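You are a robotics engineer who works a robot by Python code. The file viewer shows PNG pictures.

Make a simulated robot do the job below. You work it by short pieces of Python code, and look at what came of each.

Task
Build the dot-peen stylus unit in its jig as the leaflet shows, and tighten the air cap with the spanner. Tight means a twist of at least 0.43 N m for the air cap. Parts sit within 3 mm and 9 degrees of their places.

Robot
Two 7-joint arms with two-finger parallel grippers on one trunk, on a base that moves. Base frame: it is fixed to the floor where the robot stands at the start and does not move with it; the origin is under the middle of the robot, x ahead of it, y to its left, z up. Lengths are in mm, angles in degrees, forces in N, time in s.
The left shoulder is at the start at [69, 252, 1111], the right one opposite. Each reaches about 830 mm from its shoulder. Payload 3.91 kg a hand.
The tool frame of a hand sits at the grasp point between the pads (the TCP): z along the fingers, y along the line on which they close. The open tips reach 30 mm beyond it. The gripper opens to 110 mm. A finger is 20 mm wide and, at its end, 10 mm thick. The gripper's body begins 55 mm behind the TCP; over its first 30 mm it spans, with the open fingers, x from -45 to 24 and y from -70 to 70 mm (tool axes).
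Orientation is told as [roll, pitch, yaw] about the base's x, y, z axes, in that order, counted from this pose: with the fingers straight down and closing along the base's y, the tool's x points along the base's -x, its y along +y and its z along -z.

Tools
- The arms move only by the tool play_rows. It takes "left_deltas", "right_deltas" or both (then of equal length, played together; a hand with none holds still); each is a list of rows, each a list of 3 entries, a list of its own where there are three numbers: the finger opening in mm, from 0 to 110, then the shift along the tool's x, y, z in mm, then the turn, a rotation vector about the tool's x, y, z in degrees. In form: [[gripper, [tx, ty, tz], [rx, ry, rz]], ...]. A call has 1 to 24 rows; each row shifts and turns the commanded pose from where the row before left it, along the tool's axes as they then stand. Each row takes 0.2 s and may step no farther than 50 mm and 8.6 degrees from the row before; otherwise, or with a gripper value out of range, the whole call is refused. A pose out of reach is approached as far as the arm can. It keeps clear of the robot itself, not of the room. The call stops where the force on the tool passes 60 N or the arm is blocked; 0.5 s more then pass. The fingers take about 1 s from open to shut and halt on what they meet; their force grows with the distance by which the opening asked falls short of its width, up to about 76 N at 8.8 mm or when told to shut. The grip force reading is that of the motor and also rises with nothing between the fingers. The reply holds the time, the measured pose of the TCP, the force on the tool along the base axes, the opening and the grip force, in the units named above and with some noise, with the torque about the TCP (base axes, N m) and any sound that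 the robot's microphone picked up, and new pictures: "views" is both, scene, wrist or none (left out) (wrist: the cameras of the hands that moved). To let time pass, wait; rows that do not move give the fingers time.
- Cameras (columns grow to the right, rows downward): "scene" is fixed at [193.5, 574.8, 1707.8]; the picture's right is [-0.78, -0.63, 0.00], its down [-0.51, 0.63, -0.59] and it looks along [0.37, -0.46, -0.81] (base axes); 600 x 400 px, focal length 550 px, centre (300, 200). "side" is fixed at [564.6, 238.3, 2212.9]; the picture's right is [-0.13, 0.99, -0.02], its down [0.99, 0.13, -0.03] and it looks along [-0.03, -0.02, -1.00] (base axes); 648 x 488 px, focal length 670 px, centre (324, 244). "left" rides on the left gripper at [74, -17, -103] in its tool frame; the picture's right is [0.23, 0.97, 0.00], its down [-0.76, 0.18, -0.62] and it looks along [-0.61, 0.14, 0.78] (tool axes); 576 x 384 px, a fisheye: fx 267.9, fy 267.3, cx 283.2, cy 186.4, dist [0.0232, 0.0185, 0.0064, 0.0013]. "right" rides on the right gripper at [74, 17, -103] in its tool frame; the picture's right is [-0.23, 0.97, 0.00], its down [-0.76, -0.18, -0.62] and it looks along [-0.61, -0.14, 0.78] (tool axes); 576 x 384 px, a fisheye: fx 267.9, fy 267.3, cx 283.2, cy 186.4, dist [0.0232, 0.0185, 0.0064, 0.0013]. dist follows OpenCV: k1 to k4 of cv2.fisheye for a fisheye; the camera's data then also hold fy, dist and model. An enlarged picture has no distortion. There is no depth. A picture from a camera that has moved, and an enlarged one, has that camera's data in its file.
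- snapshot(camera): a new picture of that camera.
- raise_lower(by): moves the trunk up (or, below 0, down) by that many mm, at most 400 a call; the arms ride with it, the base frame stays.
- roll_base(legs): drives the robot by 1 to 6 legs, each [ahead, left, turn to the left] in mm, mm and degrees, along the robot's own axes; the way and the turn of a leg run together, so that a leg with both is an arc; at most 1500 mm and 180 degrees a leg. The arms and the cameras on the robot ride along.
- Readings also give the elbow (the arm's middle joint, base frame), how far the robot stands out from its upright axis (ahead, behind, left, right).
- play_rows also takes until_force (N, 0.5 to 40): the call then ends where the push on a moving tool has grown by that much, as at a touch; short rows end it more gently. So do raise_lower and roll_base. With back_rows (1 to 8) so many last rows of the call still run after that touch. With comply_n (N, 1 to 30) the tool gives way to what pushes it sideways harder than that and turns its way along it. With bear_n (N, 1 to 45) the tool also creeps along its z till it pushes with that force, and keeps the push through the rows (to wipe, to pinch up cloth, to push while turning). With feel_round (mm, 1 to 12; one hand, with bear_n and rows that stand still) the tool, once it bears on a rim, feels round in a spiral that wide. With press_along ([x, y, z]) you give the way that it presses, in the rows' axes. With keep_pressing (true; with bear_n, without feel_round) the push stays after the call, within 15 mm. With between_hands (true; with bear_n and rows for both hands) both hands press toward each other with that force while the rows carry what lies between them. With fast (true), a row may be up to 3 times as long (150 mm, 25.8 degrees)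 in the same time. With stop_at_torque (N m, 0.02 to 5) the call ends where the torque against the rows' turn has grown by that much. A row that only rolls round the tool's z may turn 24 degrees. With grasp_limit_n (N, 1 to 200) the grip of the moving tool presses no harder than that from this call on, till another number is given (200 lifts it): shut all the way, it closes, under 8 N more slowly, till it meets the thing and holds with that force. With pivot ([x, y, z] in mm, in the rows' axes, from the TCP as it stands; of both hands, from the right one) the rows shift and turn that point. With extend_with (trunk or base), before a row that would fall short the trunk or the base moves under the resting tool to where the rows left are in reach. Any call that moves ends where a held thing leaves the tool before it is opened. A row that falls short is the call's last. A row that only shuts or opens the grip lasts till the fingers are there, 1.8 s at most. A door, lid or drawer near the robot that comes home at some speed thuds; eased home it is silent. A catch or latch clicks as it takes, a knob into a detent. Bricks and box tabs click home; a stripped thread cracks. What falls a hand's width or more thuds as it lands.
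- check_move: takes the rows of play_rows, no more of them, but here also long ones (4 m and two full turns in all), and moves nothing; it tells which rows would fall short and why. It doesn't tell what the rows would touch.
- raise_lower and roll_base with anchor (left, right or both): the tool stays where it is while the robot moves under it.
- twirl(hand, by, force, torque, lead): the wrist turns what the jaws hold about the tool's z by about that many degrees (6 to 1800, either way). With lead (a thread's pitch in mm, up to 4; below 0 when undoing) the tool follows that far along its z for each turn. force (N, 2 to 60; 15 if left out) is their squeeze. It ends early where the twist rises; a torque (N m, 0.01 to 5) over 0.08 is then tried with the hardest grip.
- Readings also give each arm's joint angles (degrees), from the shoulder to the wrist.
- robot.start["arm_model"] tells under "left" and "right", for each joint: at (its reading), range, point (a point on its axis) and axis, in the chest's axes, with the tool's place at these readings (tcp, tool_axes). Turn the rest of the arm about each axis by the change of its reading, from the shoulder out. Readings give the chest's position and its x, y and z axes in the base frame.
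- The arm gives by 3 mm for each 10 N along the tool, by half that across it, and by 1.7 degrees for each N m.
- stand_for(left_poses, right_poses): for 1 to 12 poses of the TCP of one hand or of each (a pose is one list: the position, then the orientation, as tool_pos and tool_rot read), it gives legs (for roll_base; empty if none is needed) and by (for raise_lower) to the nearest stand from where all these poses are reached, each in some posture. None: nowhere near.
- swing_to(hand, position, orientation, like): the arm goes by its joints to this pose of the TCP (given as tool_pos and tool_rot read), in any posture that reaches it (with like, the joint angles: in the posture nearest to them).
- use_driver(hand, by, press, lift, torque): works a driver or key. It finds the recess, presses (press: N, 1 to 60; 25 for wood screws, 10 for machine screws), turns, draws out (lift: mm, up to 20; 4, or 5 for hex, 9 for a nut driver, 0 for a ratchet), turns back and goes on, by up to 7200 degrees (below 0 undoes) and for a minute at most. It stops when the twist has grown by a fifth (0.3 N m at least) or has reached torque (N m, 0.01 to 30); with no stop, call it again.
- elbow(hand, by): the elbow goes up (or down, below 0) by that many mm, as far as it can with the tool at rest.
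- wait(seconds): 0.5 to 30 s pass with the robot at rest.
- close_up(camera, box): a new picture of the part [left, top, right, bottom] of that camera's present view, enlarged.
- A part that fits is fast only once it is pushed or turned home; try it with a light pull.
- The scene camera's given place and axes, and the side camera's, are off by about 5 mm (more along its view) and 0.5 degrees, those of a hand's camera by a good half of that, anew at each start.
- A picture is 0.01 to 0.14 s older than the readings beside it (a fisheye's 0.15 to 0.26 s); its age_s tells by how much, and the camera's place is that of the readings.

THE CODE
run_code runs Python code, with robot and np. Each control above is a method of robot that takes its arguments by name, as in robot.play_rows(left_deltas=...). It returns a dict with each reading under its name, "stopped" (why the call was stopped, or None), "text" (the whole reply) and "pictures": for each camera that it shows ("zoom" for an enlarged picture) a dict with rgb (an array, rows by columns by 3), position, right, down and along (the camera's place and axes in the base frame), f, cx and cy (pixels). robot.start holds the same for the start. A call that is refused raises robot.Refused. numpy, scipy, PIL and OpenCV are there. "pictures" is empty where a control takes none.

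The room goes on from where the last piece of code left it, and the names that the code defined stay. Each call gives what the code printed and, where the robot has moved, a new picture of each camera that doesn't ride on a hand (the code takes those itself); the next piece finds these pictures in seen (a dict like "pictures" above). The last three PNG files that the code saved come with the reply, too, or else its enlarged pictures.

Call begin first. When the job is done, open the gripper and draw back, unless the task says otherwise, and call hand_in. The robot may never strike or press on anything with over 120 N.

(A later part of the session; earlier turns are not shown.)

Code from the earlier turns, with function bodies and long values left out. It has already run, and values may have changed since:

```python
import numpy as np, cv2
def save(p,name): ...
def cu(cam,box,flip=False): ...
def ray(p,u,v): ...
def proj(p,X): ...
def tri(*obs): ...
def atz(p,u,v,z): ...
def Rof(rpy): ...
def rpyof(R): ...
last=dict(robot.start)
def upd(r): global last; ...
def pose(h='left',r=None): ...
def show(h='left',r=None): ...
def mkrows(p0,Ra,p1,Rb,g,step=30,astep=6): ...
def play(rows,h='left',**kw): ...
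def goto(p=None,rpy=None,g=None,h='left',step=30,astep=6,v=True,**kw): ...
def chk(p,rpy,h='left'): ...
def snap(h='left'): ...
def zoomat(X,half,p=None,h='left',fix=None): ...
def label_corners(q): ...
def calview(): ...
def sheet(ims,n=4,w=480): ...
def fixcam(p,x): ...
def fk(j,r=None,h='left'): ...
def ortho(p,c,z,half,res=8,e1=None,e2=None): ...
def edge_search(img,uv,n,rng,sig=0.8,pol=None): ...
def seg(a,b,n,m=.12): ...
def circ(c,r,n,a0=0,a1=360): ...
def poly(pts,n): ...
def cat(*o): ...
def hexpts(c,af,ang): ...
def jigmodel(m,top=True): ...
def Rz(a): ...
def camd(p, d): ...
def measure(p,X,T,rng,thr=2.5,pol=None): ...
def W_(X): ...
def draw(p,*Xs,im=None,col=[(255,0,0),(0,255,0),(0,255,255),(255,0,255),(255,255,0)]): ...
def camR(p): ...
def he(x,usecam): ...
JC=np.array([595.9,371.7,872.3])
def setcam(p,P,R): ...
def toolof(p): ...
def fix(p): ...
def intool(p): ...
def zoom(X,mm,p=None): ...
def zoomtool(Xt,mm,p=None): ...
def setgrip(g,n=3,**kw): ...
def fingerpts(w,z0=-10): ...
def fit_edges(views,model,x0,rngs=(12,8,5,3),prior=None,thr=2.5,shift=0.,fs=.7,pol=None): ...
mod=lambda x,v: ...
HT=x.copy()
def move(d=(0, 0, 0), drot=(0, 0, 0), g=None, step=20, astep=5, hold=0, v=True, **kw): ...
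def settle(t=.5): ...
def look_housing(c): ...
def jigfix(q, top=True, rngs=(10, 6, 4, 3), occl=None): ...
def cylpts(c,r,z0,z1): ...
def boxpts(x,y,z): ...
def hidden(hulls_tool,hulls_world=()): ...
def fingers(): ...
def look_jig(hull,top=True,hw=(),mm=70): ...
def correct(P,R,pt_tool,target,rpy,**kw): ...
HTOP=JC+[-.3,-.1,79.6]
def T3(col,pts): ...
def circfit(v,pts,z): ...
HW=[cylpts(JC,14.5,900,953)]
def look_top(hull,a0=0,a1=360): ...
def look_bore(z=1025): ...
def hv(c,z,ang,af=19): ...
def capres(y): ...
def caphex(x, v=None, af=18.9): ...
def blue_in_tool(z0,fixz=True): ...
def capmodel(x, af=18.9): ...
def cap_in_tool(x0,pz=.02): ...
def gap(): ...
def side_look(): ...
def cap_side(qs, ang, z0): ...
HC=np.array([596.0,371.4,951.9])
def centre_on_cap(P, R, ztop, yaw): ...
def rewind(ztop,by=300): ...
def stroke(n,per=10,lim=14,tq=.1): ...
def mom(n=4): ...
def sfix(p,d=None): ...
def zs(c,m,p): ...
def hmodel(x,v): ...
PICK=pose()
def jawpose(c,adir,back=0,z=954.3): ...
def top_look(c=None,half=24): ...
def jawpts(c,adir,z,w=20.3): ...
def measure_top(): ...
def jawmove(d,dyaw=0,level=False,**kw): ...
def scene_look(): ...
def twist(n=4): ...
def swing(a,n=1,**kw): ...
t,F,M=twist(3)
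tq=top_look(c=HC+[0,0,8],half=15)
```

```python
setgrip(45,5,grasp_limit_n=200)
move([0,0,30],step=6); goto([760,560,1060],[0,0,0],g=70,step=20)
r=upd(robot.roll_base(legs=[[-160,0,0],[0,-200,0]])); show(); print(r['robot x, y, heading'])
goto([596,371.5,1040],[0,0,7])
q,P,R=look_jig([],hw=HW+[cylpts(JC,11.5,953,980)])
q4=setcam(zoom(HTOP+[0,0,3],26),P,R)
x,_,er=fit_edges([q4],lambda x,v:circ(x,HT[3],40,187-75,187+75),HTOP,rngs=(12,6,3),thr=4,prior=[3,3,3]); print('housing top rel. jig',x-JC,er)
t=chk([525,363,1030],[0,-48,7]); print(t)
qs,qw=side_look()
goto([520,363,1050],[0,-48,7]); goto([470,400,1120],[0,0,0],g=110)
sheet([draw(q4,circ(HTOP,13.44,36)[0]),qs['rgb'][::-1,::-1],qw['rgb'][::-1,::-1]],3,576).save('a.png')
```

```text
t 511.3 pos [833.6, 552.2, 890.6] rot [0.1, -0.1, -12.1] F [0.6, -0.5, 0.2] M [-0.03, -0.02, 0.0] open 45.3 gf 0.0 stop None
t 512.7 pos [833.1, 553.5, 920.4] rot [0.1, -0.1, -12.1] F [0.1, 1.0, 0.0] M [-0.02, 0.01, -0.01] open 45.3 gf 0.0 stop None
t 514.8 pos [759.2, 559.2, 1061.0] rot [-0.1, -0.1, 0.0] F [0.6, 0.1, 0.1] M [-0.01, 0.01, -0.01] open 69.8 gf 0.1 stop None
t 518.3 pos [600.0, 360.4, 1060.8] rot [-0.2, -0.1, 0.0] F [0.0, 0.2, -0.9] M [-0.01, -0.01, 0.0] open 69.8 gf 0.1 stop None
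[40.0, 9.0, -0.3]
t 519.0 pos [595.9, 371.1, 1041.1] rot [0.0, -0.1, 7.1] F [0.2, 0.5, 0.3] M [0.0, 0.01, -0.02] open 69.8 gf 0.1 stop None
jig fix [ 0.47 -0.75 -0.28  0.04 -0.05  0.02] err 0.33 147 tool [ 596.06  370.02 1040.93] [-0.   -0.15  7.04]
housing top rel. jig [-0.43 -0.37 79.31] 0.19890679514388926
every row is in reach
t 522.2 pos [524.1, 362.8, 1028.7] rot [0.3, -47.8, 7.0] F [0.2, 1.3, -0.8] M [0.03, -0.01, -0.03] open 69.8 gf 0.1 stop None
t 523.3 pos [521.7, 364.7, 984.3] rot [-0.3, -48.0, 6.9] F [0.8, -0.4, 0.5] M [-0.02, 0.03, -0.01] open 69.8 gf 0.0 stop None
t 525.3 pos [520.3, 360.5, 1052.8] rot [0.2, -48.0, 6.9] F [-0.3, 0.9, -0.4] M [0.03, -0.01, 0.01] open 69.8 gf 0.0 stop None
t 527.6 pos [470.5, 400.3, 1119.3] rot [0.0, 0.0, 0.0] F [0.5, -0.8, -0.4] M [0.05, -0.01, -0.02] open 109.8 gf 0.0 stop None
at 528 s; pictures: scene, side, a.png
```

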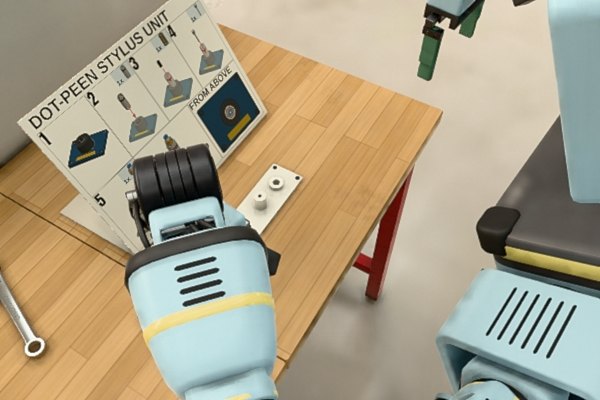

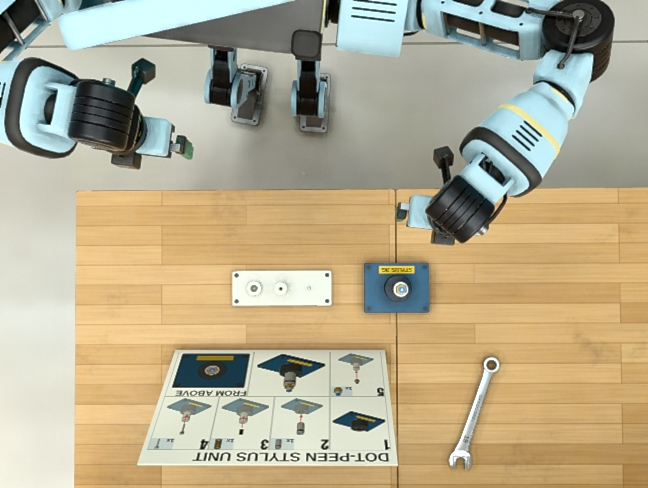

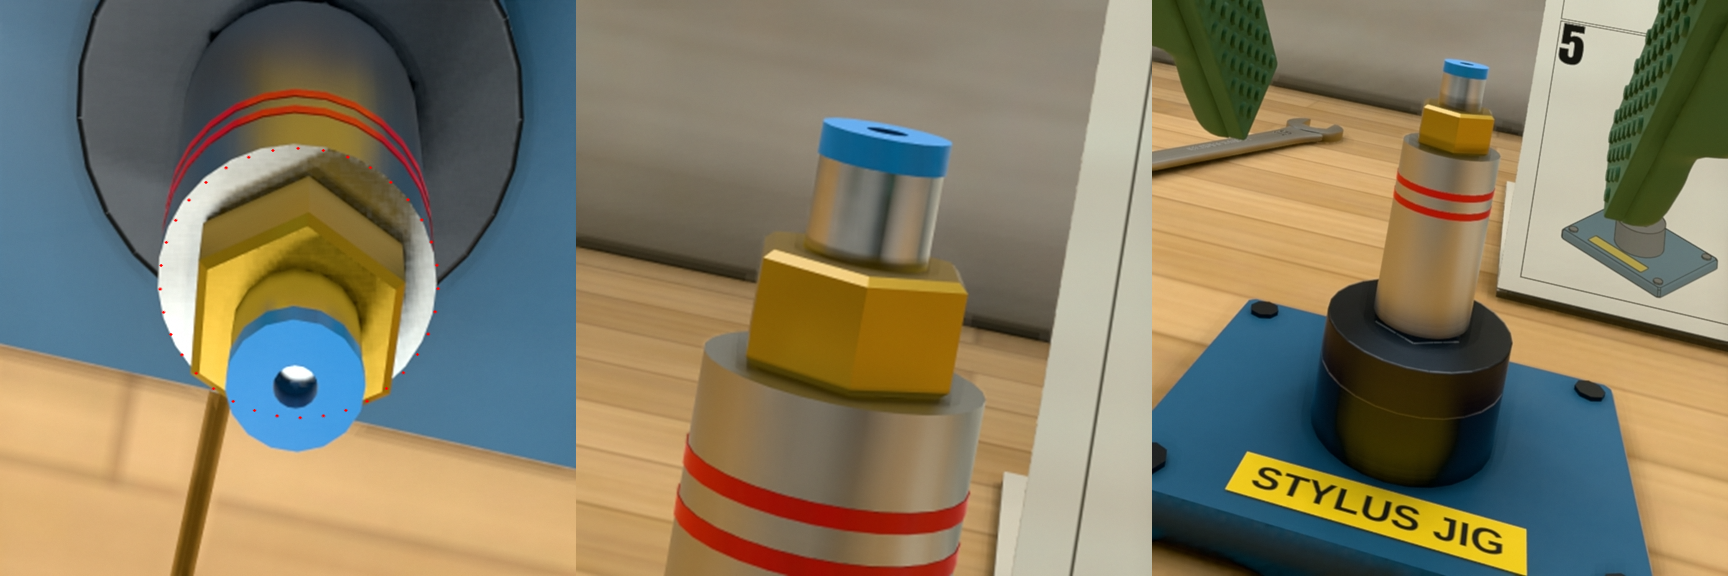

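Request:
hand_in()

```text
Handed in.
```

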